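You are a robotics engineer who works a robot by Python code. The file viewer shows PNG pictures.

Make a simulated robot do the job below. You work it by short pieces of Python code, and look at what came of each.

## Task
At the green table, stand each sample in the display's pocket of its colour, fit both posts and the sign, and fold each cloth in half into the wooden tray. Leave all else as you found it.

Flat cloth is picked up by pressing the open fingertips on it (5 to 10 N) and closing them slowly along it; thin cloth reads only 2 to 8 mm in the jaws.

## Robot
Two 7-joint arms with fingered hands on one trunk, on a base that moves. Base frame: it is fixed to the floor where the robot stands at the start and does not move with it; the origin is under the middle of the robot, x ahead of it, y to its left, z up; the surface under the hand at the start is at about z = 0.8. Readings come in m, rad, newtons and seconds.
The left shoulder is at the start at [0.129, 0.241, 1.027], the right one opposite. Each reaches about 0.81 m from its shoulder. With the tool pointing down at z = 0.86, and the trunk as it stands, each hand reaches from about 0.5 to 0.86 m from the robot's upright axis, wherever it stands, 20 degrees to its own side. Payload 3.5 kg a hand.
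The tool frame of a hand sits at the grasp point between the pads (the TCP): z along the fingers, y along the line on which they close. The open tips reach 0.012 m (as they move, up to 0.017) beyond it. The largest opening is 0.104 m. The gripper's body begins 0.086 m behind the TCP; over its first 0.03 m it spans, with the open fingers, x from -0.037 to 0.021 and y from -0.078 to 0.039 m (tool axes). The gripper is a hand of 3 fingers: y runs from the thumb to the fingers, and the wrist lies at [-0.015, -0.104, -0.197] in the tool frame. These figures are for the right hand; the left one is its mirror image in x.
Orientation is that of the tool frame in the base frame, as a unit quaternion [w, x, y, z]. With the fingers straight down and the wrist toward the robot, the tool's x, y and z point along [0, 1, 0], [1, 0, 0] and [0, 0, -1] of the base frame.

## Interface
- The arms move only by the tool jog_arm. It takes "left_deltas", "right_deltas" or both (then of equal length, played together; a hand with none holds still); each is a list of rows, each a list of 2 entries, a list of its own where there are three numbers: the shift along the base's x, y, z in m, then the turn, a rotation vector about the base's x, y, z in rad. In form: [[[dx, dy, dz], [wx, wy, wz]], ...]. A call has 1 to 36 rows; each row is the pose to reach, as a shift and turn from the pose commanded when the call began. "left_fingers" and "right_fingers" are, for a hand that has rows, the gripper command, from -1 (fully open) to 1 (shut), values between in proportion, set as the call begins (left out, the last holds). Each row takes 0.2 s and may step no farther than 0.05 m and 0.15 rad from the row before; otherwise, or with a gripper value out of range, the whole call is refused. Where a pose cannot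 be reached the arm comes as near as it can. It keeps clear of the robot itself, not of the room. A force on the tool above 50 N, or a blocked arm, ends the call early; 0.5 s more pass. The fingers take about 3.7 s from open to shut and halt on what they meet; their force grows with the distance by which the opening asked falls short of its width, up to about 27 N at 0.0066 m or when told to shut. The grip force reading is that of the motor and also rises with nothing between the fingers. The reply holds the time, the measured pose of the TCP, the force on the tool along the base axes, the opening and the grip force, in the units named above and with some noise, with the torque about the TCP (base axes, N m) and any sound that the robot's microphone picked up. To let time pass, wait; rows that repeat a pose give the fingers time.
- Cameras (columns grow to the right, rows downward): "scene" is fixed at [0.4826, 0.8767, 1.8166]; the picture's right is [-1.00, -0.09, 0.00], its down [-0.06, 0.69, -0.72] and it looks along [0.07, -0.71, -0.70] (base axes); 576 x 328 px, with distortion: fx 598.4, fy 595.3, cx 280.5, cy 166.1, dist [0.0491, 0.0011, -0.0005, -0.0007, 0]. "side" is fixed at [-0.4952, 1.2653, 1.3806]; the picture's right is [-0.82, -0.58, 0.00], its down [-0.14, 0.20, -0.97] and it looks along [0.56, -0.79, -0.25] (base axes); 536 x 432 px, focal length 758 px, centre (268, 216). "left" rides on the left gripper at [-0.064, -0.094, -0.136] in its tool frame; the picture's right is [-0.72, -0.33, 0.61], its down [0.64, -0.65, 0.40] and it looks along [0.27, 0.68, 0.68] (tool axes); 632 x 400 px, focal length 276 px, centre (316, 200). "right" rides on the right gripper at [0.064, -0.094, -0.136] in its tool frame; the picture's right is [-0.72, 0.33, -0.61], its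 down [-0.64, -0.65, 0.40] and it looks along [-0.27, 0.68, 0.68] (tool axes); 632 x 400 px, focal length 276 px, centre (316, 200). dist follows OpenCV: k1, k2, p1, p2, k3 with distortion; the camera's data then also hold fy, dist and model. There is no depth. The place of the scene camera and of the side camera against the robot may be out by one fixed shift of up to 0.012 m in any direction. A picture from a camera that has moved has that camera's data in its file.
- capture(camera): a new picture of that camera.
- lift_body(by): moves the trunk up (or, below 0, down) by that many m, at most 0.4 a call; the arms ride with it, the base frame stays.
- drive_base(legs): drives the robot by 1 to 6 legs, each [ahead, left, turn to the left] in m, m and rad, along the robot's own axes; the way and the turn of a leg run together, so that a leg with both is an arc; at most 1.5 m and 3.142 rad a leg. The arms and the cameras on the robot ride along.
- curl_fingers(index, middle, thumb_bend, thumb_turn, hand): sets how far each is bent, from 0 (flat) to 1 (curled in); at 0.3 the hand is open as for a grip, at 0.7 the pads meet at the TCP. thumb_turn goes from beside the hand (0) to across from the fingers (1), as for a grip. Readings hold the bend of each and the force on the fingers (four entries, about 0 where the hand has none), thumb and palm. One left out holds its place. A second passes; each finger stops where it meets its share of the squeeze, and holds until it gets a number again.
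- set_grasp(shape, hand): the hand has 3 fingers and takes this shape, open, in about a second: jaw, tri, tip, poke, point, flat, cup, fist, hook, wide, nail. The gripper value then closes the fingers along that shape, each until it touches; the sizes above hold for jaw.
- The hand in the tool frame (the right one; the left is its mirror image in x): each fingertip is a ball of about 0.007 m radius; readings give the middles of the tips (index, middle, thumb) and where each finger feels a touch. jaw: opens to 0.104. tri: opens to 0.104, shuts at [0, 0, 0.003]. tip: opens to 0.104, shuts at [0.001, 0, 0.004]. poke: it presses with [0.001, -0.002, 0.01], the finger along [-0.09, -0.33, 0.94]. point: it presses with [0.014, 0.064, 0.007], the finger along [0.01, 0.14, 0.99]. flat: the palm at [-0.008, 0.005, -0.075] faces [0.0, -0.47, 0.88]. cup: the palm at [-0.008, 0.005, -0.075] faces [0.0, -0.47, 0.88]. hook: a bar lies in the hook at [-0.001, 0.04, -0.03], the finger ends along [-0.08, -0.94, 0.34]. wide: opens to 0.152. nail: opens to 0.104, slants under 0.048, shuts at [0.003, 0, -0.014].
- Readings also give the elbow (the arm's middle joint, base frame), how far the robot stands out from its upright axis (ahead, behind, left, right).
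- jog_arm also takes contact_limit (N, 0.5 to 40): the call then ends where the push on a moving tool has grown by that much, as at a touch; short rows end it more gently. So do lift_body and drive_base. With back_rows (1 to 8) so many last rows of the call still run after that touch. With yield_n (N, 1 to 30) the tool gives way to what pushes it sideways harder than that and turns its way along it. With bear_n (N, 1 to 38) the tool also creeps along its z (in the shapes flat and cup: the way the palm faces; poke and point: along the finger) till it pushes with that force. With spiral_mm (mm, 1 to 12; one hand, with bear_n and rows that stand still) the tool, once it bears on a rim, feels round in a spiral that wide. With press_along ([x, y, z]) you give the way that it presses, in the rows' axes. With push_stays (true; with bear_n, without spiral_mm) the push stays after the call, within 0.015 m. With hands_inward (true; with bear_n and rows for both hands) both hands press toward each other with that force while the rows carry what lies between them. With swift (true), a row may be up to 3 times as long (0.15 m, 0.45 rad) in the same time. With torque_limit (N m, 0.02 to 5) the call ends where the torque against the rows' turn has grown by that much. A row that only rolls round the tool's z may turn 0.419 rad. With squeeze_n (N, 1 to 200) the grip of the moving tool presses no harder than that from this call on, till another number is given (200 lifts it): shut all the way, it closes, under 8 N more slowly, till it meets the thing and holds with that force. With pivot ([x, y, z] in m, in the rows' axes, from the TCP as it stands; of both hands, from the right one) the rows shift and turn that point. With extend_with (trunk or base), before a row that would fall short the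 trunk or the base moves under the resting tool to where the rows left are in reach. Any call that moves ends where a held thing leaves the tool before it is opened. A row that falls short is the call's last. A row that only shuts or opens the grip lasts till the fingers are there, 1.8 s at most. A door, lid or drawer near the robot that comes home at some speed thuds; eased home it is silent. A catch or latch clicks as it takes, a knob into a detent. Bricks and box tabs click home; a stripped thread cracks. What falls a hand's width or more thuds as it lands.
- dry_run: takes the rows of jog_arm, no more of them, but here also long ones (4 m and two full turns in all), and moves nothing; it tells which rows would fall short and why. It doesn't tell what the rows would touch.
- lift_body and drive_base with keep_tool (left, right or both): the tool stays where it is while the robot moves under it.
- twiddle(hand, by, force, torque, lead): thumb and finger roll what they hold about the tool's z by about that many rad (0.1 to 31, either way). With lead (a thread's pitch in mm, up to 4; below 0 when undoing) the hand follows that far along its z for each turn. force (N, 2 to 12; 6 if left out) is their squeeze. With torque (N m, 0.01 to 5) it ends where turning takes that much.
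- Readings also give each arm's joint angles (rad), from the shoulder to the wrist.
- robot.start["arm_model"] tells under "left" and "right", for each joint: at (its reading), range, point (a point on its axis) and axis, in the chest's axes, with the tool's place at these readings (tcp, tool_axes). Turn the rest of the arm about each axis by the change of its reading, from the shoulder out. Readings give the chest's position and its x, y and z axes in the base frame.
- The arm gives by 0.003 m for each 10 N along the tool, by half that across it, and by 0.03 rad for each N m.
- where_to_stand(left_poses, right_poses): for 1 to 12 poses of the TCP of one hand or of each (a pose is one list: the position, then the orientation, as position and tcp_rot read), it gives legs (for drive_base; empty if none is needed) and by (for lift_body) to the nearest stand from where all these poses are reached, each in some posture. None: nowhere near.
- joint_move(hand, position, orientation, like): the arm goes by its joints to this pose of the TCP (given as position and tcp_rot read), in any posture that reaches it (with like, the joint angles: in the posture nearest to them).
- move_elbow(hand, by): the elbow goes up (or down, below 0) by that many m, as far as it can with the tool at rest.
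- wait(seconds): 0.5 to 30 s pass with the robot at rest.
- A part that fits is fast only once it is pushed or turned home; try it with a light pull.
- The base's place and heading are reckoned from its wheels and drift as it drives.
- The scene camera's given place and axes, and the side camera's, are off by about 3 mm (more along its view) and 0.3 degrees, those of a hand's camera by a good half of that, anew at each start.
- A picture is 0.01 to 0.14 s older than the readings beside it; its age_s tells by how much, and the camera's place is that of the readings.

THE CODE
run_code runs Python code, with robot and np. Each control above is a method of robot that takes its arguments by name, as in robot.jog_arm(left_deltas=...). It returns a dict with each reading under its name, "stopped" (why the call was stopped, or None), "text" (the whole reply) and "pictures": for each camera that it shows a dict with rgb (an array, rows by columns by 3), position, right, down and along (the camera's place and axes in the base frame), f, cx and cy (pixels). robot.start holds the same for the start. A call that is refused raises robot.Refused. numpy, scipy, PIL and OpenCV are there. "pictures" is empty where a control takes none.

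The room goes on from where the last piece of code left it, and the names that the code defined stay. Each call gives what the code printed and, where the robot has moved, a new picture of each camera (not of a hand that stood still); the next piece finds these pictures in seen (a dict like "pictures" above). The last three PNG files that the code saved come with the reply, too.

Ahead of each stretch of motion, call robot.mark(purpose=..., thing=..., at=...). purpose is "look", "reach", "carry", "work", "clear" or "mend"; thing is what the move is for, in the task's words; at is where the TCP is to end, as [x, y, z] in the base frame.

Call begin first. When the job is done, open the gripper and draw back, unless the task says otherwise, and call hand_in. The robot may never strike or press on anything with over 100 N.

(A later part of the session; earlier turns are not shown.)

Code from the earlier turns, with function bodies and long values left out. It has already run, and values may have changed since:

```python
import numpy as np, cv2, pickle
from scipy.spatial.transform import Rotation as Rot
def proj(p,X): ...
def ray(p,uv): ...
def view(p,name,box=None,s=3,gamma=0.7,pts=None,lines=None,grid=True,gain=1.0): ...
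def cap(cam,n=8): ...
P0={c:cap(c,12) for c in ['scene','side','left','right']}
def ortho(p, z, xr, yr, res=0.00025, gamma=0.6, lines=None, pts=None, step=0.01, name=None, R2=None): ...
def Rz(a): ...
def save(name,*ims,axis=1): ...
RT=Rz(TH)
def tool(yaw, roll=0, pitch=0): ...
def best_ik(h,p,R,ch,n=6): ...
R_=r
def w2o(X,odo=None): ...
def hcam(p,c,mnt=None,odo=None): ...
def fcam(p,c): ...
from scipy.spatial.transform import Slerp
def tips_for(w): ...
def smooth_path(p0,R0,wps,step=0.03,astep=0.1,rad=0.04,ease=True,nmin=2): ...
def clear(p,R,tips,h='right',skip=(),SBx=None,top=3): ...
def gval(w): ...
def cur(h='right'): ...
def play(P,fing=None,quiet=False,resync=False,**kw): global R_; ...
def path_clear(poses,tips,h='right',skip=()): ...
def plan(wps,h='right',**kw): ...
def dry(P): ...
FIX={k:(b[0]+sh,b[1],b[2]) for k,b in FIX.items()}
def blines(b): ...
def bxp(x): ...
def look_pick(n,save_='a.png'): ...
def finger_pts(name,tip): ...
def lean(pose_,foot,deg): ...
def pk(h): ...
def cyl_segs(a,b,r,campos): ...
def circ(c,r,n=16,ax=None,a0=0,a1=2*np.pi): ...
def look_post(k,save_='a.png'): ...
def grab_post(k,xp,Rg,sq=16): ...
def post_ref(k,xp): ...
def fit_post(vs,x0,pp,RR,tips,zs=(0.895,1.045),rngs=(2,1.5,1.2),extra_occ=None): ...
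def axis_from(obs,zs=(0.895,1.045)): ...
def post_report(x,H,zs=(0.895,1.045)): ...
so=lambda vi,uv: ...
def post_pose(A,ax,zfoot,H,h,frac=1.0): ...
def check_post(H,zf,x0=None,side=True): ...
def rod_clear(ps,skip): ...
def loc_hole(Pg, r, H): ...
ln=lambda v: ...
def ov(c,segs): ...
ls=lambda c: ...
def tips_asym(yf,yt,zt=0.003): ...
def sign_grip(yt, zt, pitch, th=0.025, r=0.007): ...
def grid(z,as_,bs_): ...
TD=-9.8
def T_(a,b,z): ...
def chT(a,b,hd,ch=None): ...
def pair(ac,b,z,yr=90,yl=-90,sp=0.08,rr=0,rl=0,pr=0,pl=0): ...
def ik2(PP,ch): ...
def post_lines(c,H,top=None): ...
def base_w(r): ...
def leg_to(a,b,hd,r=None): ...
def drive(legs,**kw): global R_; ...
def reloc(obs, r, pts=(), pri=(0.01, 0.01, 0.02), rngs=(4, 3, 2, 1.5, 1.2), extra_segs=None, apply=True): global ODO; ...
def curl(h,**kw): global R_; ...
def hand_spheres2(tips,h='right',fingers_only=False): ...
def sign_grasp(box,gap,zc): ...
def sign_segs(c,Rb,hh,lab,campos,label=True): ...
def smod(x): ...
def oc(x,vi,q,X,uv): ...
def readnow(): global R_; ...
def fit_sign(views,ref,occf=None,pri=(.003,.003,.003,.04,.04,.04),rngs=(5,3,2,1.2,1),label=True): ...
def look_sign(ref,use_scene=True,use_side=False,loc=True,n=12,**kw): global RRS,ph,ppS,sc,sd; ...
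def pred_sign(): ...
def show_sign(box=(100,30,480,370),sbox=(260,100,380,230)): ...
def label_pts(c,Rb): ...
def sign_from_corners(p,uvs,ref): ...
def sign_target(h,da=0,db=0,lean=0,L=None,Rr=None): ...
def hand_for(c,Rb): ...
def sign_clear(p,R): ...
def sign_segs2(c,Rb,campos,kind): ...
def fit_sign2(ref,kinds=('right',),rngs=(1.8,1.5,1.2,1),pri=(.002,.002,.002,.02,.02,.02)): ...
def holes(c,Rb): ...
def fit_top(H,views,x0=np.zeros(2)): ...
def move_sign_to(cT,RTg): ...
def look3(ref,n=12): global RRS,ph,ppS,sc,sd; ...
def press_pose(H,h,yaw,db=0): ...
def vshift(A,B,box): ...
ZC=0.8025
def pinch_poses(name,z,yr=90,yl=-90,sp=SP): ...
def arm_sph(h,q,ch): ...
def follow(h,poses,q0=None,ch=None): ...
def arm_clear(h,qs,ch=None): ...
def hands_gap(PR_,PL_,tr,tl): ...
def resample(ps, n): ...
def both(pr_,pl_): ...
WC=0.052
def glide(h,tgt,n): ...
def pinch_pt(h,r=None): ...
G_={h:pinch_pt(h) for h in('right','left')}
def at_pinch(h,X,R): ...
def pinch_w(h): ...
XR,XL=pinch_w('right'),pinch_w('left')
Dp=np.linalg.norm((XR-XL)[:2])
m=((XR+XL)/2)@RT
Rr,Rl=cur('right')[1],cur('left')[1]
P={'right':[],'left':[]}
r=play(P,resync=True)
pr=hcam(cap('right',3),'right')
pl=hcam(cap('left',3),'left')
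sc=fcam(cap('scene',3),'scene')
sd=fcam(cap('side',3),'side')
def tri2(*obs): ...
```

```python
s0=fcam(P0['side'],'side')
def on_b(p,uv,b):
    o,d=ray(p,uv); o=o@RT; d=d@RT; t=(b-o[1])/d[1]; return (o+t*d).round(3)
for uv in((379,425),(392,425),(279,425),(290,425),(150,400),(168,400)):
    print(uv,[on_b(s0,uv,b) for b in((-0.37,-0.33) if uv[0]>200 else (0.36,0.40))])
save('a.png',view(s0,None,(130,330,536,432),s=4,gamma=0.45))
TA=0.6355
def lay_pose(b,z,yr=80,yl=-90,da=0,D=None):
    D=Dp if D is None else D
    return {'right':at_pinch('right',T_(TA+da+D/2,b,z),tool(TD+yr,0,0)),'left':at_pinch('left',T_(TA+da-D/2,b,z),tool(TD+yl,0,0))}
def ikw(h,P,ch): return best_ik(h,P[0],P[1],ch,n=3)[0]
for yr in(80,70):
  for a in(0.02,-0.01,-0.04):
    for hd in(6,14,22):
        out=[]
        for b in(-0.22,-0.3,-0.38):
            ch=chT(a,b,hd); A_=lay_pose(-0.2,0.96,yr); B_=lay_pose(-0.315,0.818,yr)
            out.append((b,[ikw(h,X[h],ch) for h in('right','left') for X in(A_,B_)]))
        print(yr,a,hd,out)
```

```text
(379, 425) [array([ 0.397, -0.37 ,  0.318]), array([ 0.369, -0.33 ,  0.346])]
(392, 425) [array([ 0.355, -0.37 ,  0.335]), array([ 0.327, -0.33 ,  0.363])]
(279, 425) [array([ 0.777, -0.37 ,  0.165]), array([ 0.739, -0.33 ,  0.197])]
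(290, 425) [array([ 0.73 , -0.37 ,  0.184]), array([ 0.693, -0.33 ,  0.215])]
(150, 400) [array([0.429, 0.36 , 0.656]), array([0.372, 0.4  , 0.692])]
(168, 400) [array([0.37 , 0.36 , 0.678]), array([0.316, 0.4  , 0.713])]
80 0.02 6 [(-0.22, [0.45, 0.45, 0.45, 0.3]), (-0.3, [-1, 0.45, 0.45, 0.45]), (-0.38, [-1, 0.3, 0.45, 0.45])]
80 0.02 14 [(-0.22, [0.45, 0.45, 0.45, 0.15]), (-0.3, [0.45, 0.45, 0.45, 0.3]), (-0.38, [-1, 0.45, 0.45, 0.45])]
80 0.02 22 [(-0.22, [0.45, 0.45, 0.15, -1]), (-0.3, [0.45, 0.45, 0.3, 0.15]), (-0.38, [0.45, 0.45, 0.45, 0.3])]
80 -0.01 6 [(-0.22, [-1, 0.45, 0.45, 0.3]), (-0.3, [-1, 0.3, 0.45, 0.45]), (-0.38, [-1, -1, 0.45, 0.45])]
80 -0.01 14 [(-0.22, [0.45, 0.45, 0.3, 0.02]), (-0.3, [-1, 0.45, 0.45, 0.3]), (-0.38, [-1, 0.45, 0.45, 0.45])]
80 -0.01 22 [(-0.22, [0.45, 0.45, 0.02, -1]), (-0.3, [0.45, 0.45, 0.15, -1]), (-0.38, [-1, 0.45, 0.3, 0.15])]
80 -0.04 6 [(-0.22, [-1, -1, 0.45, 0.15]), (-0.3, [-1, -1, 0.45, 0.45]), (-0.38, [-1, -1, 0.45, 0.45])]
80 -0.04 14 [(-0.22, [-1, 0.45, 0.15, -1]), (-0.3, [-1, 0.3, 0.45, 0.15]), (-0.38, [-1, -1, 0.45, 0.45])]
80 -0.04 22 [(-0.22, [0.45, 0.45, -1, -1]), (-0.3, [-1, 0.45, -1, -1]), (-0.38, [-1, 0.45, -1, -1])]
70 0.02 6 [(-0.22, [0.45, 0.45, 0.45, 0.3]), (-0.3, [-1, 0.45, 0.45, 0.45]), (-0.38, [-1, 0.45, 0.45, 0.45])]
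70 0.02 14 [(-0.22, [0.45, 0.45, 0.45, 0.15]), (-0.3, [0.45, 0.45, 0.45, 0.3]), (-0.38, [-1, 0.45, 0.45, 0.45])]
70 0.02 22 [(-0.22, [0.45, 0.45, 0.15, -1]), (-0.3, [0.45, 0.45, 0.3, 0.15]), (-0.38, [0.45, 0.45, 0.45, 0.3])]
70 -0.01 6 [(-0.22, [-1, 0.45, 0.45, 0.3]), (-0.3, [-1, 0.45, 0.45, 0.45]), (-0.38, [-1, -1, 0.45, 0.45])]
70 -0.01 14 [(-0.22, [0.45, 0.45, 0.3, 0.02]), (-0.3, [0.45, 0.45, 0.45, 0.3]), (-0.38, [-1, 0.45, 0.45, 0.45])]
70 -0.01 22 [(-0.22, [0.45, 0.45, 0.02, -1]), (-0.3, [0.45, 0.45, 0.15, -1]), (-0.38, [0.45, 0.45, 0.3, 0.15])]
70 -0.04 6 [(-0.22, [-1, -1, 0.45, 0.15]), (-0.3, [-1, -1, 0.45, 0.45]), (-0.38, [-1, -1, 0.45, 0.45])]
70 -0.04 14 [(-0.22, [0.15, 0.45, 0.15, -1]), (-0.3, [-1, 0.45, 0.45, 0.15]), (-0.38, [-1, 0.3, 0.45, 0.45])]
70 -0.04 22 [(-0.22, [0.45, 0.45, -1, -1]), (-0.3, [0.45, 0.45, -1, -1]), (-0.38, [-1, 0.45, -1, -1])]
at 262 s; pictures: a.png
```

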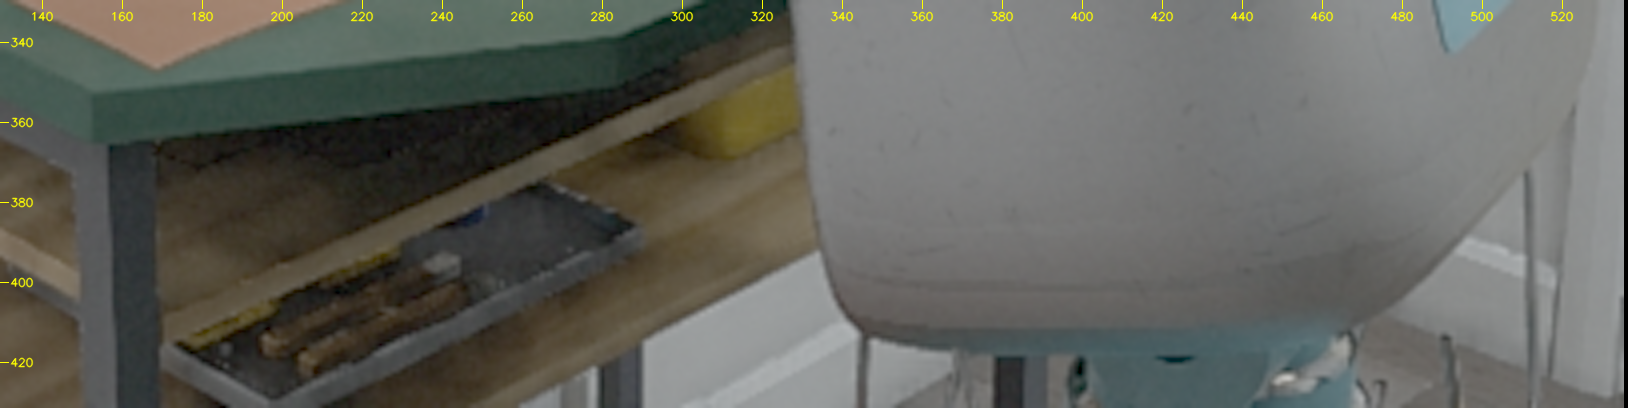

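```python
best=[]
for a in(0.0,0.01):
  for b in(-0.2,-0.23,-0.26):
    for hd in(6,9,12):
        ch=chT(a,b,hd); A_=lay_pose(-0.205,0.97,72,-85); B_=lay_pose(-0.315,0.818,72,-85)
        print(a,b,hd,[ikw(h,X[h],ch) for h in('right','left') for X in(A_,B_)])
ST=(0.005,-0.235,9)
def ride(Pw,st,f=1.0):
    X,h=base_w(R_); Xn=X+(T_(st[0],st[1],0)-X)*f; dR=Rz((np.radians(st[2]+TD)-h)*f); return (Xn+dR@(Pw[0]-X),dR@Pw[1])
def carry_pose(ac,b,z,yaw=0,yr=90,yl=-90):
    e=Rz(np.radians(yaw))@np.array([Dp/2,0,0])
    return {'right':at_pinch('right',T_(ac+e[0],b+e[1],z),tool(TD+yaw+yr,0,0)),'left':at_pinch('left',T_(ac-e[0],b-e[1],z),tool(TD+yaw+yl,0,0))}
CP=carry_pose(0.455,0.18,1.035,-6.5,82,-88)
for f in(0.25,0.5,0.7,0.85,1): print(f,[((lambda P:(P[0]+P[1]@G_[h])@RT)(ride(CP[h],ST,f))).round(3) for h in CP],clear(*ride(CP['right'],ST,f),tips_for(0.004),top=1))
P={h:glide(h,CP[h],6) for h in CP}; print(dry(P))
```

```text
0.0 -0.2 6 [0.3, 0.45, 0.45, 0.3]
0.0 -0.2 9 [0.45, 0.45, 0.45, 0.15]
0.0 -0.2 12 [0.45, 0.45, 0.45, 0.02]
0.0 -0.23 6 [-1, 0.45, 0.45, 0.45]
0.0 -0.23 9 [0.45, 0.45, 0.45, 0.3]
0.0 -0.23 12 [0.45, 0.45, 0.45, 0.15]
0.0 -0.26 6 [-1, 0.45, 0.45, 0.45]
0.0 -0.26 9 [0.3, 0.45, 0.45, 0.45]
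0.0 -0.26 12 [0.45, 0.45, 0.45, 0.3]
0.01 -0.2 6 [0.45, 0.45, 0.45, 0.3]
0.01 -0.2 9 [0.45, 0.45, 0.45, 0.15]
0.01 -0.2 12 [0.45, 0.45, 0.45, 0.15]
0.01 -0.23 6 [0.45, 0.45, 0.45, 0.45]
0.01 -0.23 9 [0.45, 0.45, 0.45, 0.3]
0.01 -0.23 12 [0.45, 0.45, 0.45, 0.15]
0.01 -0.26 6 [-1, 0.45, 0.45, 0.45]
0.01 -0.26 9 [0.45, 0.45, 0.45, 0.45]
0.01 -0.26 12 [0.45, 0.45, 0.45, 0.3]
0.25 [array([0.563, 0.068, 1.035]), array([0.396, 0.083, 1.035])] [(69.7, 'shelf', 'flange')]
0.5 [array([ 0.587, -0.034,  1.035]), array([ 0.42 , -0.024,  1.035])] [(69.7, 'shelf', 'flange')]
0.7 [array([ 0.606, -0.116,  1.035]), array([ 0.438, -0.109,  1.035])] [(69.7, 'shelf', 'flange')]
0.85 [array([ 0.62 , -0.177,  1.035]), array([ 0.452, -0.173,  1.035])] [(69.7, 'shelf', 'flange')]
1 [array([ 0.634, -0.239,  1.035]), array([ 0.466, -0.237,  1.035])] [(69.7, 'shelf', 'flange')]
every row is in reach
at 262 s; pictures: scene, side
```

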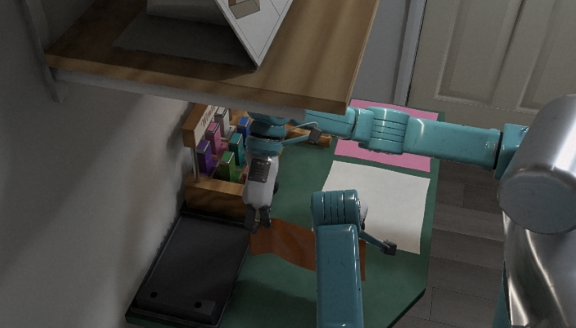

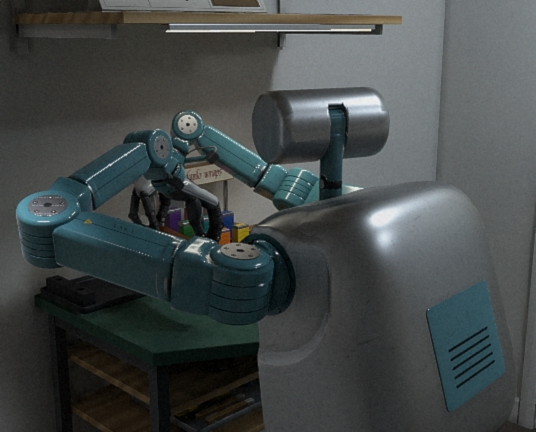

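```python
ST=(0.008,-0.24,8.5)
CP=carry_pose(0.455,0.185,1.032,-6,82,-88)
robot.mark(purpose='carry',thing='cloth',at=w2o(lay_pose(-0.31,0.82,72,-85)['right'][0]).tolist())
r=play({h:glide(h,CP[h],6) for h in CP},resync=True)
if r['stopped'] is None and r['right_grip_force']>8 and r['left_grip_force']>8:
    lg=leg_to(*ST); print(lg); r=drive([lg])
```

```text
right err mm [ 0.7 -0.4 -0. ] deg [-0.05 -0.22  0.38]
left err mm [ 0.6 -0.6 -0.9] deg [ 0.1  -0.13 -0.09]
t 263.7 stopped None
right p [0.5607, 0.078, 1.034] F [-0.3, 0.8, -0.1] M [-0.07, 0.08, 0.03] w 0.0033 gf 14.8 bend [0.71, 0.7, 0.67, 1.0] ff [0.1, 0.0, 0.0, 0.0, 0.1, 0.1]
left p [0.4022, 0.1348, 1.0317] F [1.0, -0.5, -0.2] M [-0.02, 0.0, 0.0] w 0.0093 gf 15.2 bend [0.58, 0.64, 0.7, 1.0] ff [0.1, 0.0, 0.0, 0.0, 0.1, 0.0]
left joints allow a turn about the tool's z of: [1.222, -2.967] | right joints allow a turn about the tool's z of: [2.793, -0.524]
[0.046373638299891676, -0.48792831060822467, 0.0972149293947159]
t 267.2 stopped None
left p [0.4224, -0.3101, 1.032] F [0.5, -1.0, 0.5] M [0.11, -0.11, 0.03] w 0.0093 gf 14.8 bend [0.58, 0.64, 0.7, 1.0] ff [0.0, 0.0, 0.0, 0.0, 0.1, 0.0]
right p [0.5863, -0.3508, 1.034] F [-1.6, 0.5, -0.8] M [0.03, -0.06, -0.03] w 0.0033 gf 15.4 bend [0.71, 0.7, 0.67, 1.0] ff [0.0, 0.0, 0.0, 0.0, 0.1, 0.0]
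base (a,b,hd) [ 0.0099 -0.2364  0.    ] 8.6
at 268 s; pictures: scene, right, left, side
```

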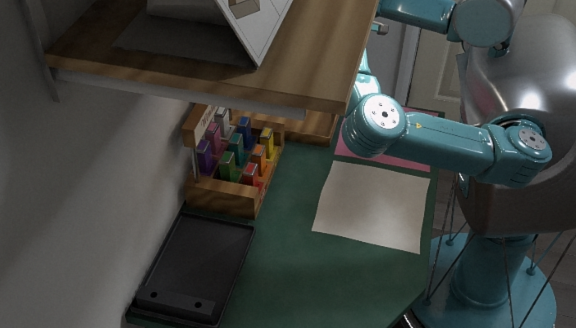

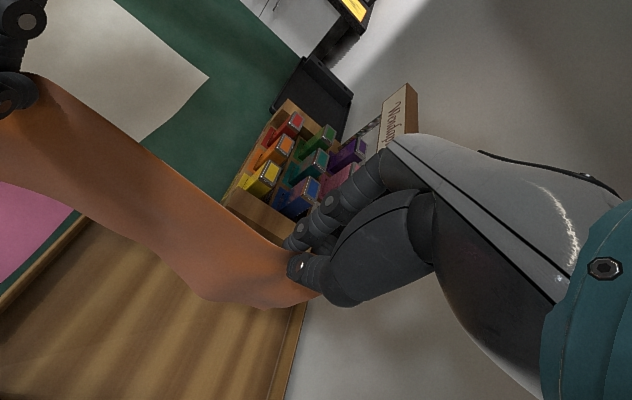

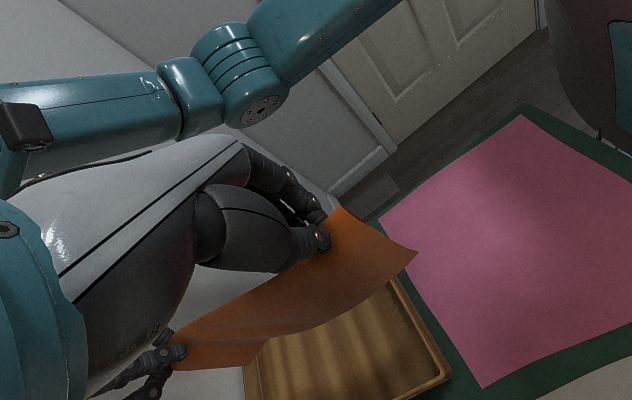

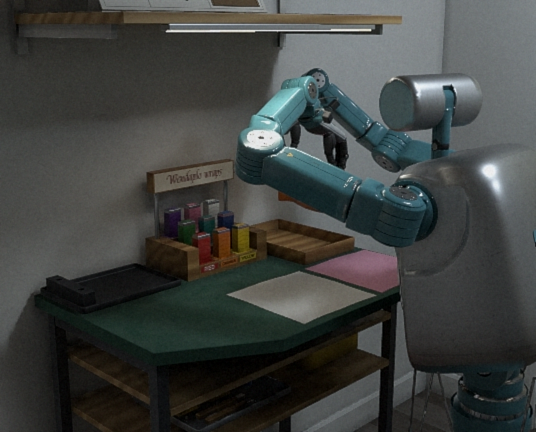

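```python
Pr=cap('right',4); Pl=cap('left',4)
CC={'pFL':T_(0.2405,-0.139,ZC),'pFR':T_(0.237,-0.3745,ZC),'pBR':T_(0.474,-0.3785,ZC),'pBL':T_(0.4768,-0.143,ZC),'wBL':T_(0.4768,0.113,ZC),'wBR':T_(0.474,-0.1225,ZC),'wFL':T_(0.2405,0.117,ZC),'wFR':T_(0.237,-0.1185,ZC)}
def tray_lines(): return [np.array([T_(a,b,0.835) for a,b in((0.4935,-0.164),(0.777,-0.164),(0.777,-0.363),(0.4935,-0.363),(0.4935,-0.164))])]
def scene_lines(c): return tray_lines()+[np.array([CC[n+k] for k in('FL','FR','BR','BL','FL')]) for n in 'pw']+blines(FIX['sign'])+blines(FIX['blockL'])+blines(FIX['blockR'])
pr=hcam(Pr,'right'); pl=hcam(Pl,'left')
save('a.png',view(pr,None,(0,30,440,400),s=3,gamma=0.55,lines=scene_lines(pr)))
save('b.png',view(pl,None,(220,90,632,400),s=3,gamma=0.55,lines=scene_lines(pl)))
```

```text
at 268 s; pictures: a.png, b.png
```

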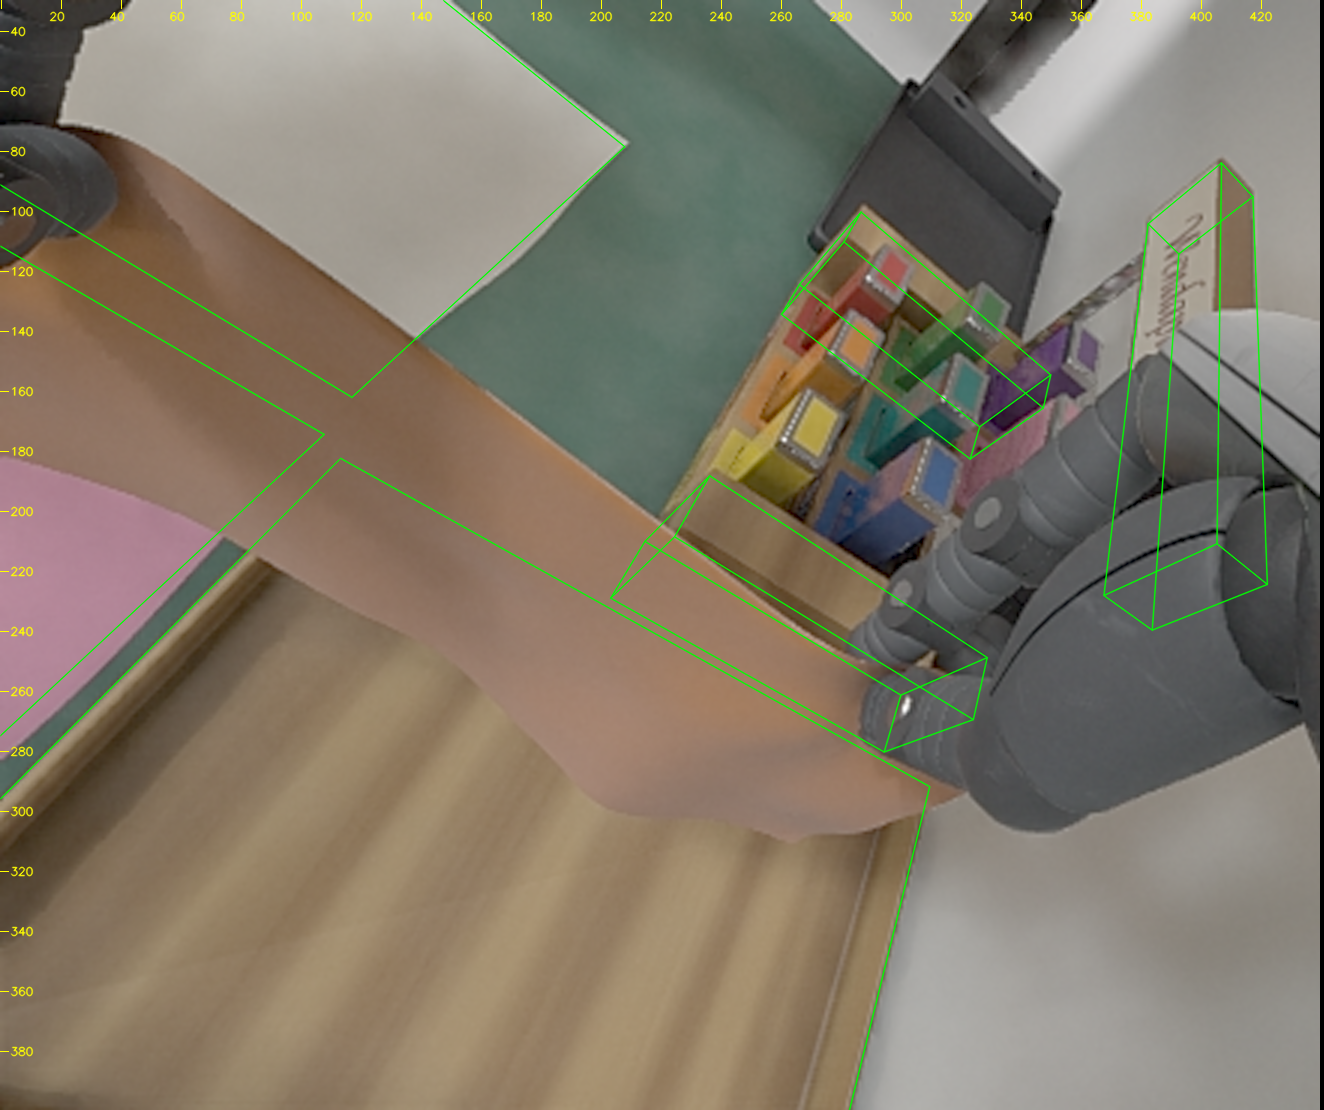

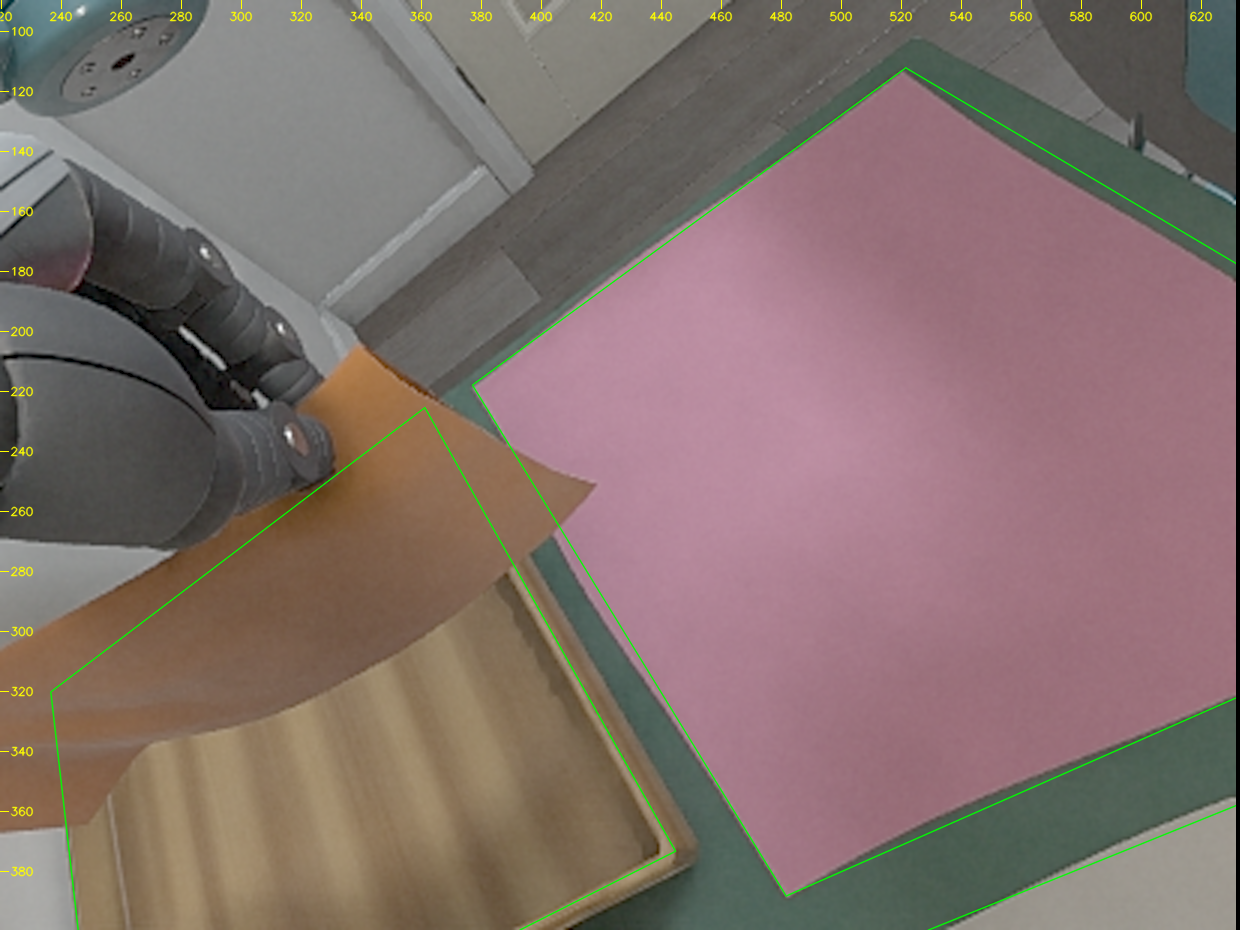

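```python
def lay_path(zf=0.806,L=0.112,b0=-0.197,da=0.002,yr=72,yl=-85,lead=True):
    way=[(b0+0.008,zf+L+0.022),(b0+0.004,zf+L+0.008),(b0-0.003,zf+L-0.003),(b0-0.013,zf+L-0.010),(b0-0.026,zf+L-0.019),(b0-0.040,zf+L-0.031),(b0-0.054,zf+L-0.044),(b0-0.068,zf+L-0.057),(b0-0.081,zf+L-0.070),(b0-0.093,zf+L-0.081),(b0-0.103,zf+L-0.089),(b0-0.111,zf+L-0.094),(b0-0.116,zf+L-0.096)]
    LP=[lay_pose(b,z,yr,yl,da) for b,z in way]; P={h:[x[h] for x in LP] for h in('right','left')}
    if lead:
        via=lay_pose(b0-0.002,zf+L+0.055,yr,yl,da)
        A_={h:plan([(via[h][0],via[h][1],0.03),P[h][0]],h=h,step=0.018,ease=False) for h in P}
        n=max(len(v) for v in A_.values()); u=np.linspace(0,1,n+2)[1:]; 
        for h in P:
            ps=resample([cur(h)]+A_[h],61); idx=[int(round(60*x**1.25)) for x in u]; P[h]=[ps[i] for i in idx]+P[h][1:]
    return P
P=lay_path()
tr=np.array(R_['right_fingertips']); tl=np.array(R_['left_fingertips'])
def check(P,tr,tl):
    print(len(P['right']),'right',path_clear(P['right'],tr,skip=('table',)),'left',path_clear(P['left'],tl,'left',skip=('table',)),'gap',round(min(hands_gap(a,b,tr,tl*[-1,1,1]) for a,b in zip(P['right'],P['left'])),3))
    for h in P:
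        qs=follow(h,P[h]); print(h,round(max(e for q,e in qs),4),qs[-1][0].round(2),arm_clear(h,qs))
    print(dry(P))
check(P,tr,tl)
for a,b in zip(P['right'],P['left']): print(((a[0]+a[1]@G_['right'])@RT).round(3),((b[0]+b[1]@G_['left'])@RT).round(3),clear(*a,tr,skip=('table',),top=1))
```

```text
21 right ((3.3, 'sign', 'middle0'), 8) left ((16.6, 'trayR', 'index1'), 20) gap 0.075
right 0.0001 [ 1.54  0.46 -0.83  1.06  1.41 -1.39 -0.7 ] (16, 'wall', 7)
left 0.0001 [ 1.82  0.02 -1.51  1.26  1.77 -1.02 -0.46] (74, 'shelf', 0)
every row is in reach
[ 0.646 -0.238  1.027] [ 0.477 -0.238  1.026] [(78.0, 'shelf', 'flange')]
[ 0.655 -0.234  1.021] [ 0.486 -0.233  1.02 ] [(68.1, 'sign', 'middle0')]
[ 0.665 -0.228  1.013] [ 0.497 -0.228  1.013] [(55.5, 'sign', 'middle0')]
[ 0.678 -0.222  1.004] [ 0.51  -0.221  1.004] [(42.2, 'sign', 'middle0')]
[ 0.69  -0.215  0.995] [ 0.522 -0.215  0.995] [(30.4, 'sign', 'middle0')]
[ 0.702 -0.209  0.986] [ 0.534 -0.209  0.986] [(21.0, 'sign', 'middle0')]
[ 0.715 -0.201  0.974] [ 0.547 -0.201  0.974] [(14.0, 'sign', 'middle0')]
[ 0.721 -0.195  0.958] [ 0.553 -0.195  0.958] [(7.6, 'sign', 'middle0')]
[ 0.721 -0.189  0.94 ] [ 0.554 -0.189  0.94 ] [(3.3, 'sign', 'middle0')]
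[ 0.721 -0.193  0.926] [ 0.554 -0.193  0.926] [(8.2, 'sign', 'middle0')]
[ 0.721 -0.2    0.915] [ 0.554 -0.2    0.915] [(15.8, 'sign', 'middle0')]
[ 0.721 -0.21   0.908] [ 0.554 -0.21   0.908] [(23.0, 'wall', 'palm')]
[ 0.721 -0.223  0.899] [ 0.554 -0.223  0.899] [(23.0, 'wall', 'palm')]
[ 0.721 -0.237  0.887] [ 0.554 -0.237  0.887] [(23.0, 'wall', 'palm')]
[ 0.721 -0.251  0.874] [ 0.554 -0.251  0.874] [(23.0, 'wall', 'palm')]
[ 0.721 -0.265  0.861] [ 0.554 -0.265  0.861] [(23.0, 'wall', 'palm')]
[ 0.721 -0.278  0.848] [ 0.554 -0.278  0.848] [(23.0, 'wall', 'palm')]
[ 0.721 -0.29   0.837] [ 0.554 -0.29   0.837] [(23.0, 'wall', 'palm')]
[ 0.721 -0.3    0.829] [ 0.554 -0.3    0.829] [(23.0, 'wall', 'palm')]
[ 0.721 -0.308  0.824] [ 0.554 -0.308  0.824] [(22.8, 'trayR', 'thumb1')]
[ 0.721 -0.313  0.822] [ 0.554 -0.313  0.822] [(17.4, 'trayR', 'thumb1')]
at 268 s; pictures: scene, side
```

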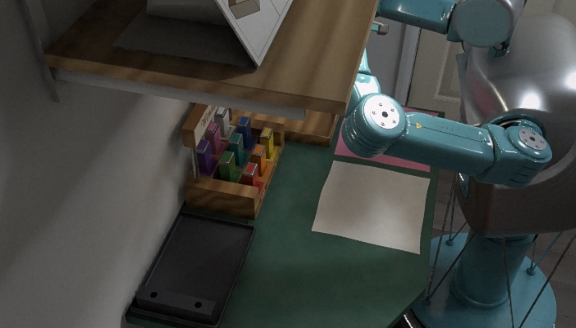

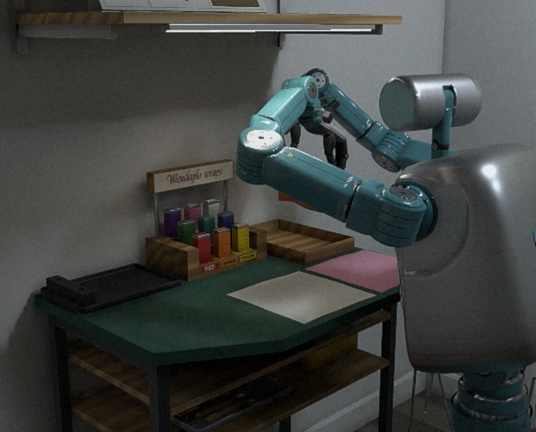

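```python
def lay_pose(b,z,yr=72,yl=-85,da=0,D=None,pr=0,pl=0):
    D=Dp if D is None else D
    return {'right':at_pinch('right',T_(TA+da+D/2,b,z),tool(TD+yr,0,pr)),'left':at_pinch('left',T_(TA+da-D/2,b,z),tool(TD+yl,0,pl))}
def lay_path(zf=0.806,L=0.112,b0=-0.2,da=0.001,yr=74,yl=-85,lead=True,end=0.115,hend=0.016):
    way=[(0.003,L+0.022),(0.002,L+0.008),(-0.004,L-0.003),(-0.014,L-0.010),(-0.027,L-0.019),(-0.041,L-0.031),(-0.055,L-0.044),(-0.069,L-0.057),(-0.082,L-0.070),(-0.094,L-0.081),(-end+0.012,hend+0.007),(-end+0.005,hend+0.002),(-end,hend)]
    n=len(way); LP=[lay_pose(b0+b,zf+z,yr,yl,da,pr=np.interp(i,[0,3,n-1],[15,15,7]),pl=-6) for i,(b,z) in enumerate(way)]; P={h:[x[h] for x in LP] for h in('right','left')}
    if lead:
        via=lay_pose(b0-0.008,zf+L+0.055,yr,yl,da,pr=15,pl=-6)
        A_={h:plan([(via[h][0],via[h][1],0.03),P[h][0]],h=h,step=0.02,ease=False) for h in P}
        n=max(len(v) for v in A_.values()); u=np.linspace(0,1,n+2)[1:]
        for h in P:
            ps=resample([cur(h)]+A_[h],201); idx=[int(round(200*x**1.2)) for x in u]; P[h]=[ps[i] for i in idx]+P[h][1:]
    return P
P=lay_path(); check(P,tr,tl)
print([round(np.linalg.norm((a[0]+a[1]@G_['right'])-(b[0]+b[1]@G_['left']))*1000) for a,b in zip(P['right'],P['left'])])
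print(clear(*P['right'][-1],tips_for(0.022),skip=('table',)),clear(*P['left'][-1],tips_for(0.024)*[-1,1,1],'left',skip=('table',)))
```

```text
20 right ((11.2, 'trayR', 'thumb1'), 19) left ((12.0, 'trayR', 'index1'), 19) gap 0.074
right 0.0001 [ 1.46  0.5  -0.73  1.1   1.47 -1.35 -0.78] (20, 'wall', 18)
left 0.0001 [ 1.87 -0.06 -1.55  1.19  1.78 -1.09 -0.44] (74, 'shelf', 0)
every row is in reach
[168, 168, 168, 168, 168, 168, 168, 168, 168, 168, 168, 168, 168, 168, 168, 168, 168, 168, 168, 168]
[(7.0, 'trayR', 'thumb1'), (24.6, 'trayB', 'middle1'), (26.9, 'wall', 'middle0')] [(10.7, 'trayR', 'middle1'), (37.9, 'trayF', 'index1'), (94.6, 'trayL', 'thumb1')]
at 268 s; pictures: scene, side
```

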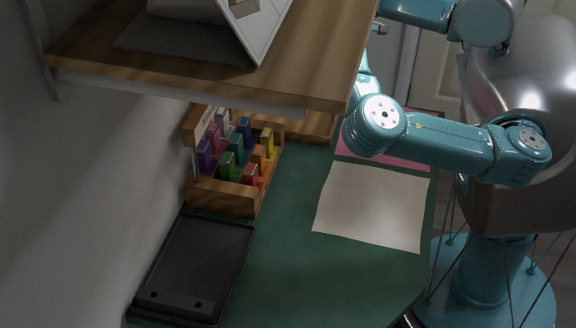

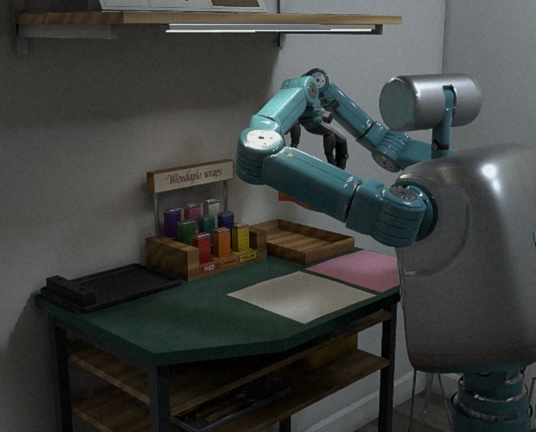

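```python
robot.mark(purpose='carry',thing='cloth',at=w2o(P['right'][-1][0]).tolist())
r=play(P,resync=True)
print(r['right_elbow'],r['left_elbow'])
def tray_views(z=0.81,n=3):
    global pr,pl,sc,sd
    pr=hcam(cap('right',n),'right'); pl=hcam(cap('left',n),'left'); sd=fcam(cap('side',n),'side'); sc=fcam(cap('scene',n),'scene')
    save('a.png',*[ortho(c,z,(0.47,0.80),(-0.39,-0.14),res=0.0004,R2=RT,step=0.02) for c in(pr,pl)])
    save('b.png',view(sd,None,(240,195,370,270),s=9,gamma=0.55))
tray_views()
```

```text
right err mm [ 0.1 -0.  -0.4] deg [-0.07 -0.03  0.1 ]
left err mm [ 0.2  0.4 -0.4] deg [ 0.08  0.03 -0.13]
t 272.5 stopped None
right p [0.6547, -0.4371, 0.8239] F [-0.6, 0.8, 0.6] M [-0.11, 0.05, 0.03] w 0.0033 gf 14.8 bend [0.71, 0.7, 0.67, 1.0] ff [0.0, 0.0, 0.1, 0.0, 0.1, 0.0]
left p [0.4903, -0.3964, 0.8237] F [0.3, -0.6, 0.7] M [0.06, -0.08, 0.02] w 0.0093 gf 15.2 bend [0.58, 0.64, 0.7, 1.0] ff [0.0, 0.1, 0.0, 0.0, 0.0, 0.0]
left joints allow a turn about the tool's z of: [0.524, -1.92] | right joints allow a turn about the tool's z of: [2.967, -0.524]
[0.349, -0.617, 0.934] [0.402, -0.058, 1.022]
at 272 s; pictures: scene, right, left, side, a.png, b.png
```

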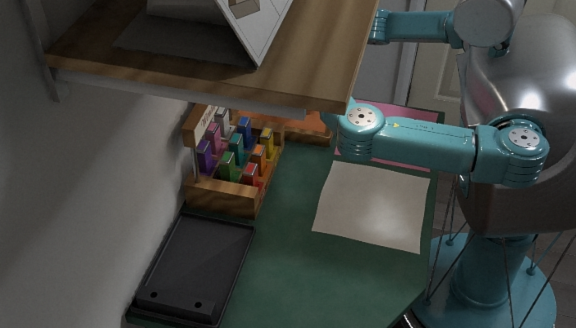

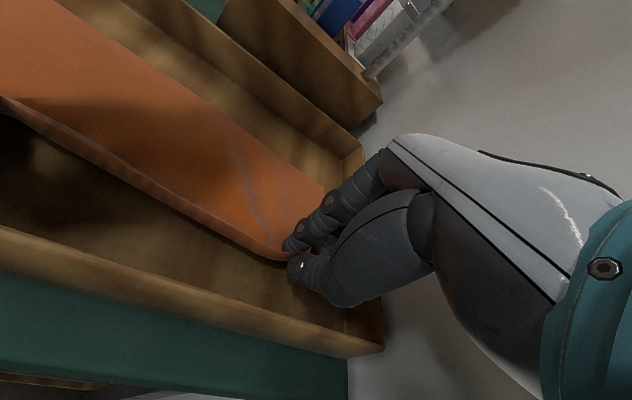

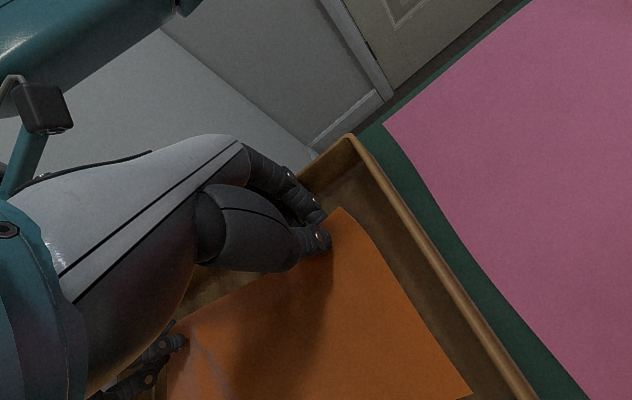

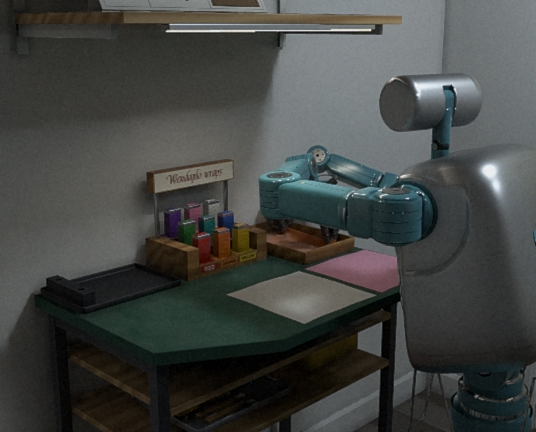

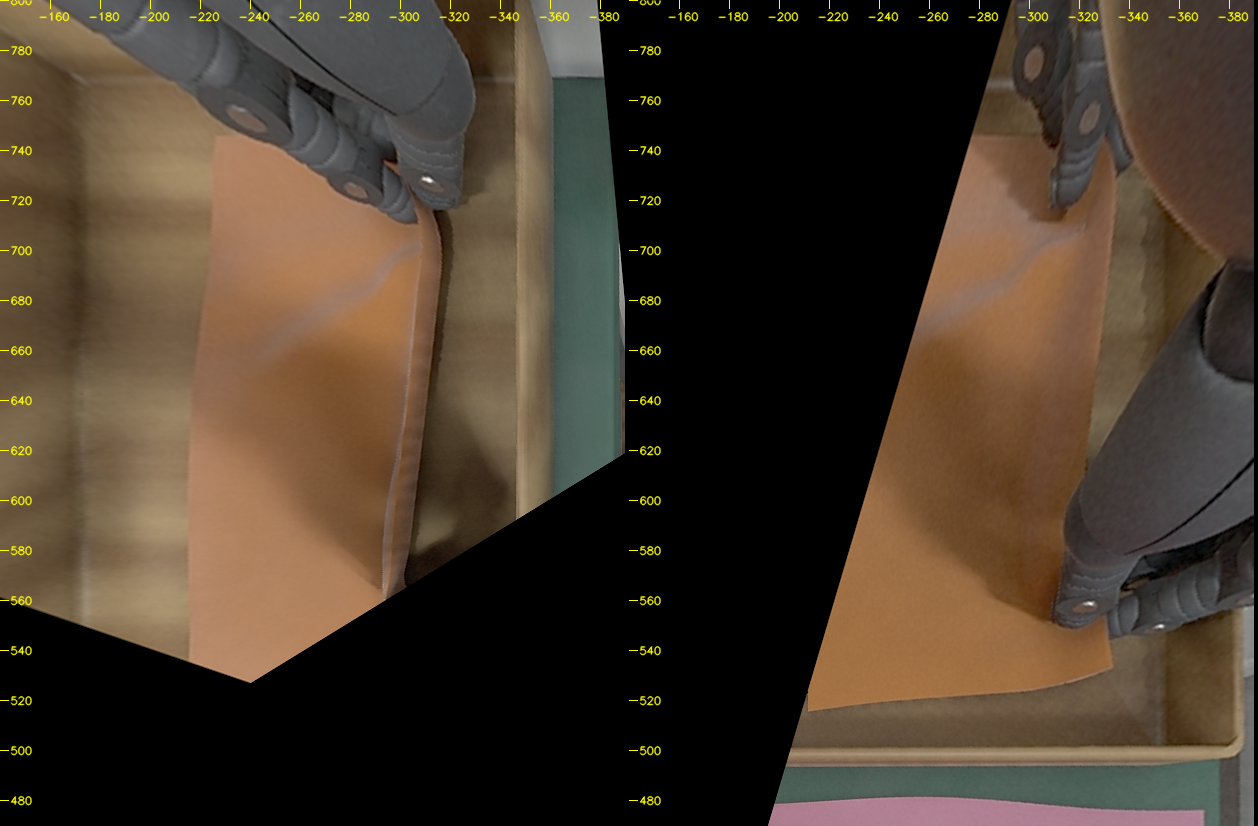

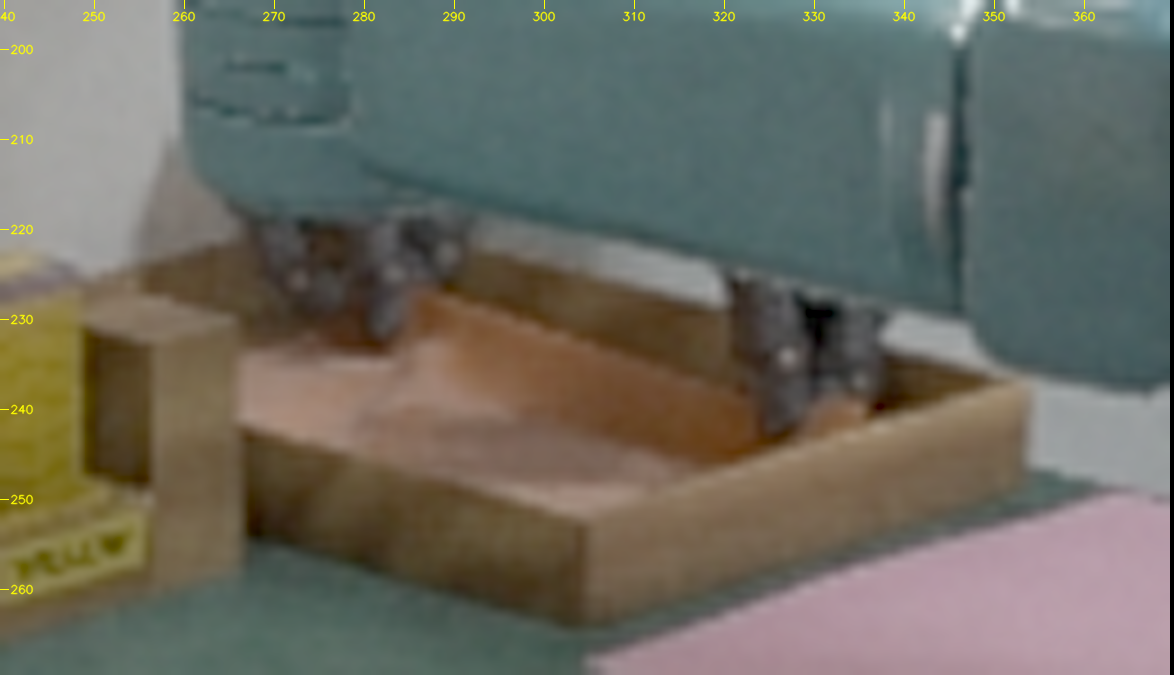

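```python
def to_rel(Pw,st):
    # the pose, at the present stand, that becomes Pw once the base stands at st
    X,h=base_w(R_); dR=Rz(np.radians(st[2]+TD)-h); return (X+dR.T@(Pw[0]-T_(st[0],st[1],0)),dR.T@Pw[1])
for a in(-0.12,-0.15,-0.18):
    for b,hd in((-0.24,0),(-0.26,0),(-0.28,4),(-0.32,8),(-0.28,8)):
        ch=chT(a,b,hd); print(a,b,hd,[ikw(h,pinch_poses('pink',z)[h],ch) for h in('right','left') for z in(0.812,0.97)])
def retreat(tgt,hold=(0.0005,0.001,0.003,0.007,0.014,0.024)):
    P={}
    for h in tgt:
        p0,R0=cur(h); ps=[(p0+[0,0,z],R0) for z in hold]
        ps+=smooth_path(ps[-1][0],R0,[(p0+[0,0,0.06]+(tgt[h][0]-p0)*[0.25,0.25,0],Slerp([0,1],Rot.from_matrix([R0,tgt[h][1]]))(0.35).as_matrix(),0.03),tgt[h]],step=0.02,ease=False); P[h]=ps
    n=max(len(v) for v in P.values()); k=len(hold)
    return {h:P[h][:k]+resample(P[h][k-1:],n-k+1)[1:] for h in P}
def check_open(P,w0,w1):
    for h in P:
        c=[clear(p,R,tips_for(min(w1,w0[h]+0.028*0.2*(i+2)))*([1,1,1] if h=='right' else [-1,1,1]),h,skip=('table',),top=1)[0] for i,(p,R) in enumerate(P[h])]; print(h,min(c),np.argmin([x[0] for x in c]))
    print(dry(P))
SK=(-0.155,-0.28,5)
HV_=pinch_poses('pink',0.905); P=retreat({h:to_rel(HV_[h],SK) for h in HV_}); print(len(P['right']),[(P[h][-1][0]@RT).round(3) for h in P])
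check_open(P,{'right':0.003,'left':0.009},WC)
```

```text
-0.12 -0.24 0 [0.45, 0.45, 0.3, 0.45]
-0.12 -0.26 0 [0.45, 0.45, 0.3, 0.3]
-0.12 -0.28 4 [0.45, 0.45, 0.3, 0.45]
-0.12 -0.32 8 [0.45, 0.45, 0.3, 0.45]
-0.12 -0.28 8 [0.45, 0.45, 0.3, 0.45]
-0.15 -0.24 0 [0.45, 0.45, 0.45, 0.45]
-0.15 -0.26 0 [0.45, 0.45, 0.3, 0.45]
-0.15 -0.28 4 [0.45, 0.45, 0.45, 0.45]
-0.15 -0.32 8 [0.45, 0.45, 0.45, 0.45]
-0.15 -0.28 8 [0.45, 0.45, 0.45, 0.45]
-0.18 -0.24 0 [0.45, 0.45, 0.45, 0.45]
-0.18 -0.26 0 [0.45, 0.45, 0.45, 0.45]
-0.18 -0.28 4 [0.45, 0.45, 0.45, 0.45]
-0.18 -0.32 8 [0.45, 0.45, 0.45, 0.45]
-0.18 -0.28 8 [0.45, 0.45, 0.45, 0.45]
16 [array([ 0.607, -0.18 ,  0.905]), array([ 0.44 , -0.188,  0.905])]
right (7.2, 'trayR', 'thumb1') 2
left (10.2, 'trayR', 'middle1') 2
every row is in reach
at 272 s; pictures: scene, side
```

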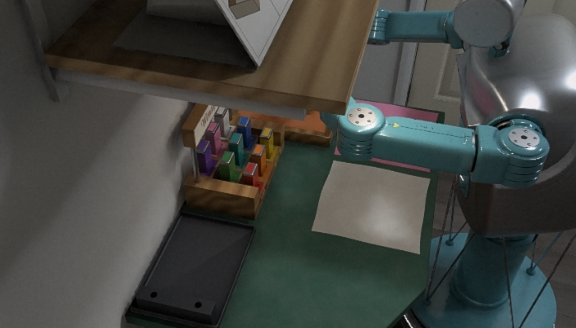

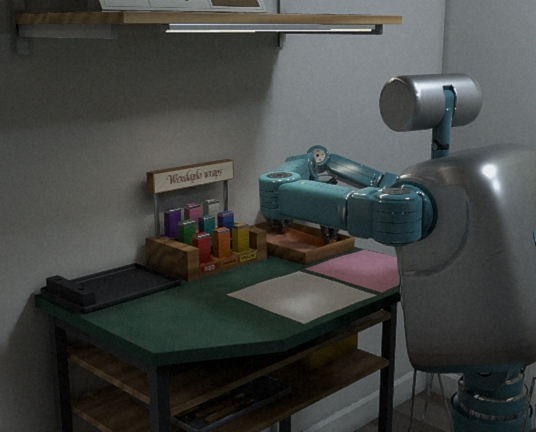

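```python
WC=0.06
X,h_=base_w(R_); Xn=(X+Rz(h_)@[-0.165,0,0])@RT; SK=(Xn[0],Xn[1],np.degrees(h_)-TD); print(SK)
P=retreat({h:to_rel(HV_[h],SK) for h in HV_}); check_open(P,{'right':0.003,'left':0.009},WC)
robot.mark(purpose='clear',thing='cloth',at=w2o(P['right'][-1][0]).tolist())
r=play(P,{'right':gval(WC),'left':gval(WC)},resync=True)
tray_views()
```

```text
(np.float64(-0.15313442818818143), np.float64(-0.26146327318362395), np.float64(8.60227701181564))
right (7.2, 'trayR', 'thumb1') 2
left (10.2, 'trayR', 'middle1') 2
every row is in reach
right err mm [ 0.  -0.2  0.5] deg [ 0.33 -0.15 -0.04]
left err mm [-0.3 -0.2  0.2] deg [-0.22  0.14  0.19]
t 276.6 stopped None
right p [0.5578, -0.3429, 0.9055] F [0.3, -0.5, -0.1] M [0.06, 0.01, 0.02] w 0.0609 gf 0.0 bend [0.47, 0.47, 0.46, 0.99] ff [0.1, 0.1, 0.0, 0.0, 0.1, 0.0]
left p [0.3924, -0.3113, 0.9052] F [-0.7, -0.1, 0.6] M [0.06, -0.12, 0.02] w 0.0606 gf 0.0 bend [0.47, 0.46, 0.47, 1.0] ff [0.0, 0.0, 0.1, 0.0, 0.0, 0.0]
left joints allow a turn about the tool's z of: [2.618, -3.316] | right joints allow a turn about the tool's z of: [2.094, -1.047]
at 277 s; pictures: scene, right, left, side, a.png, b.png
```

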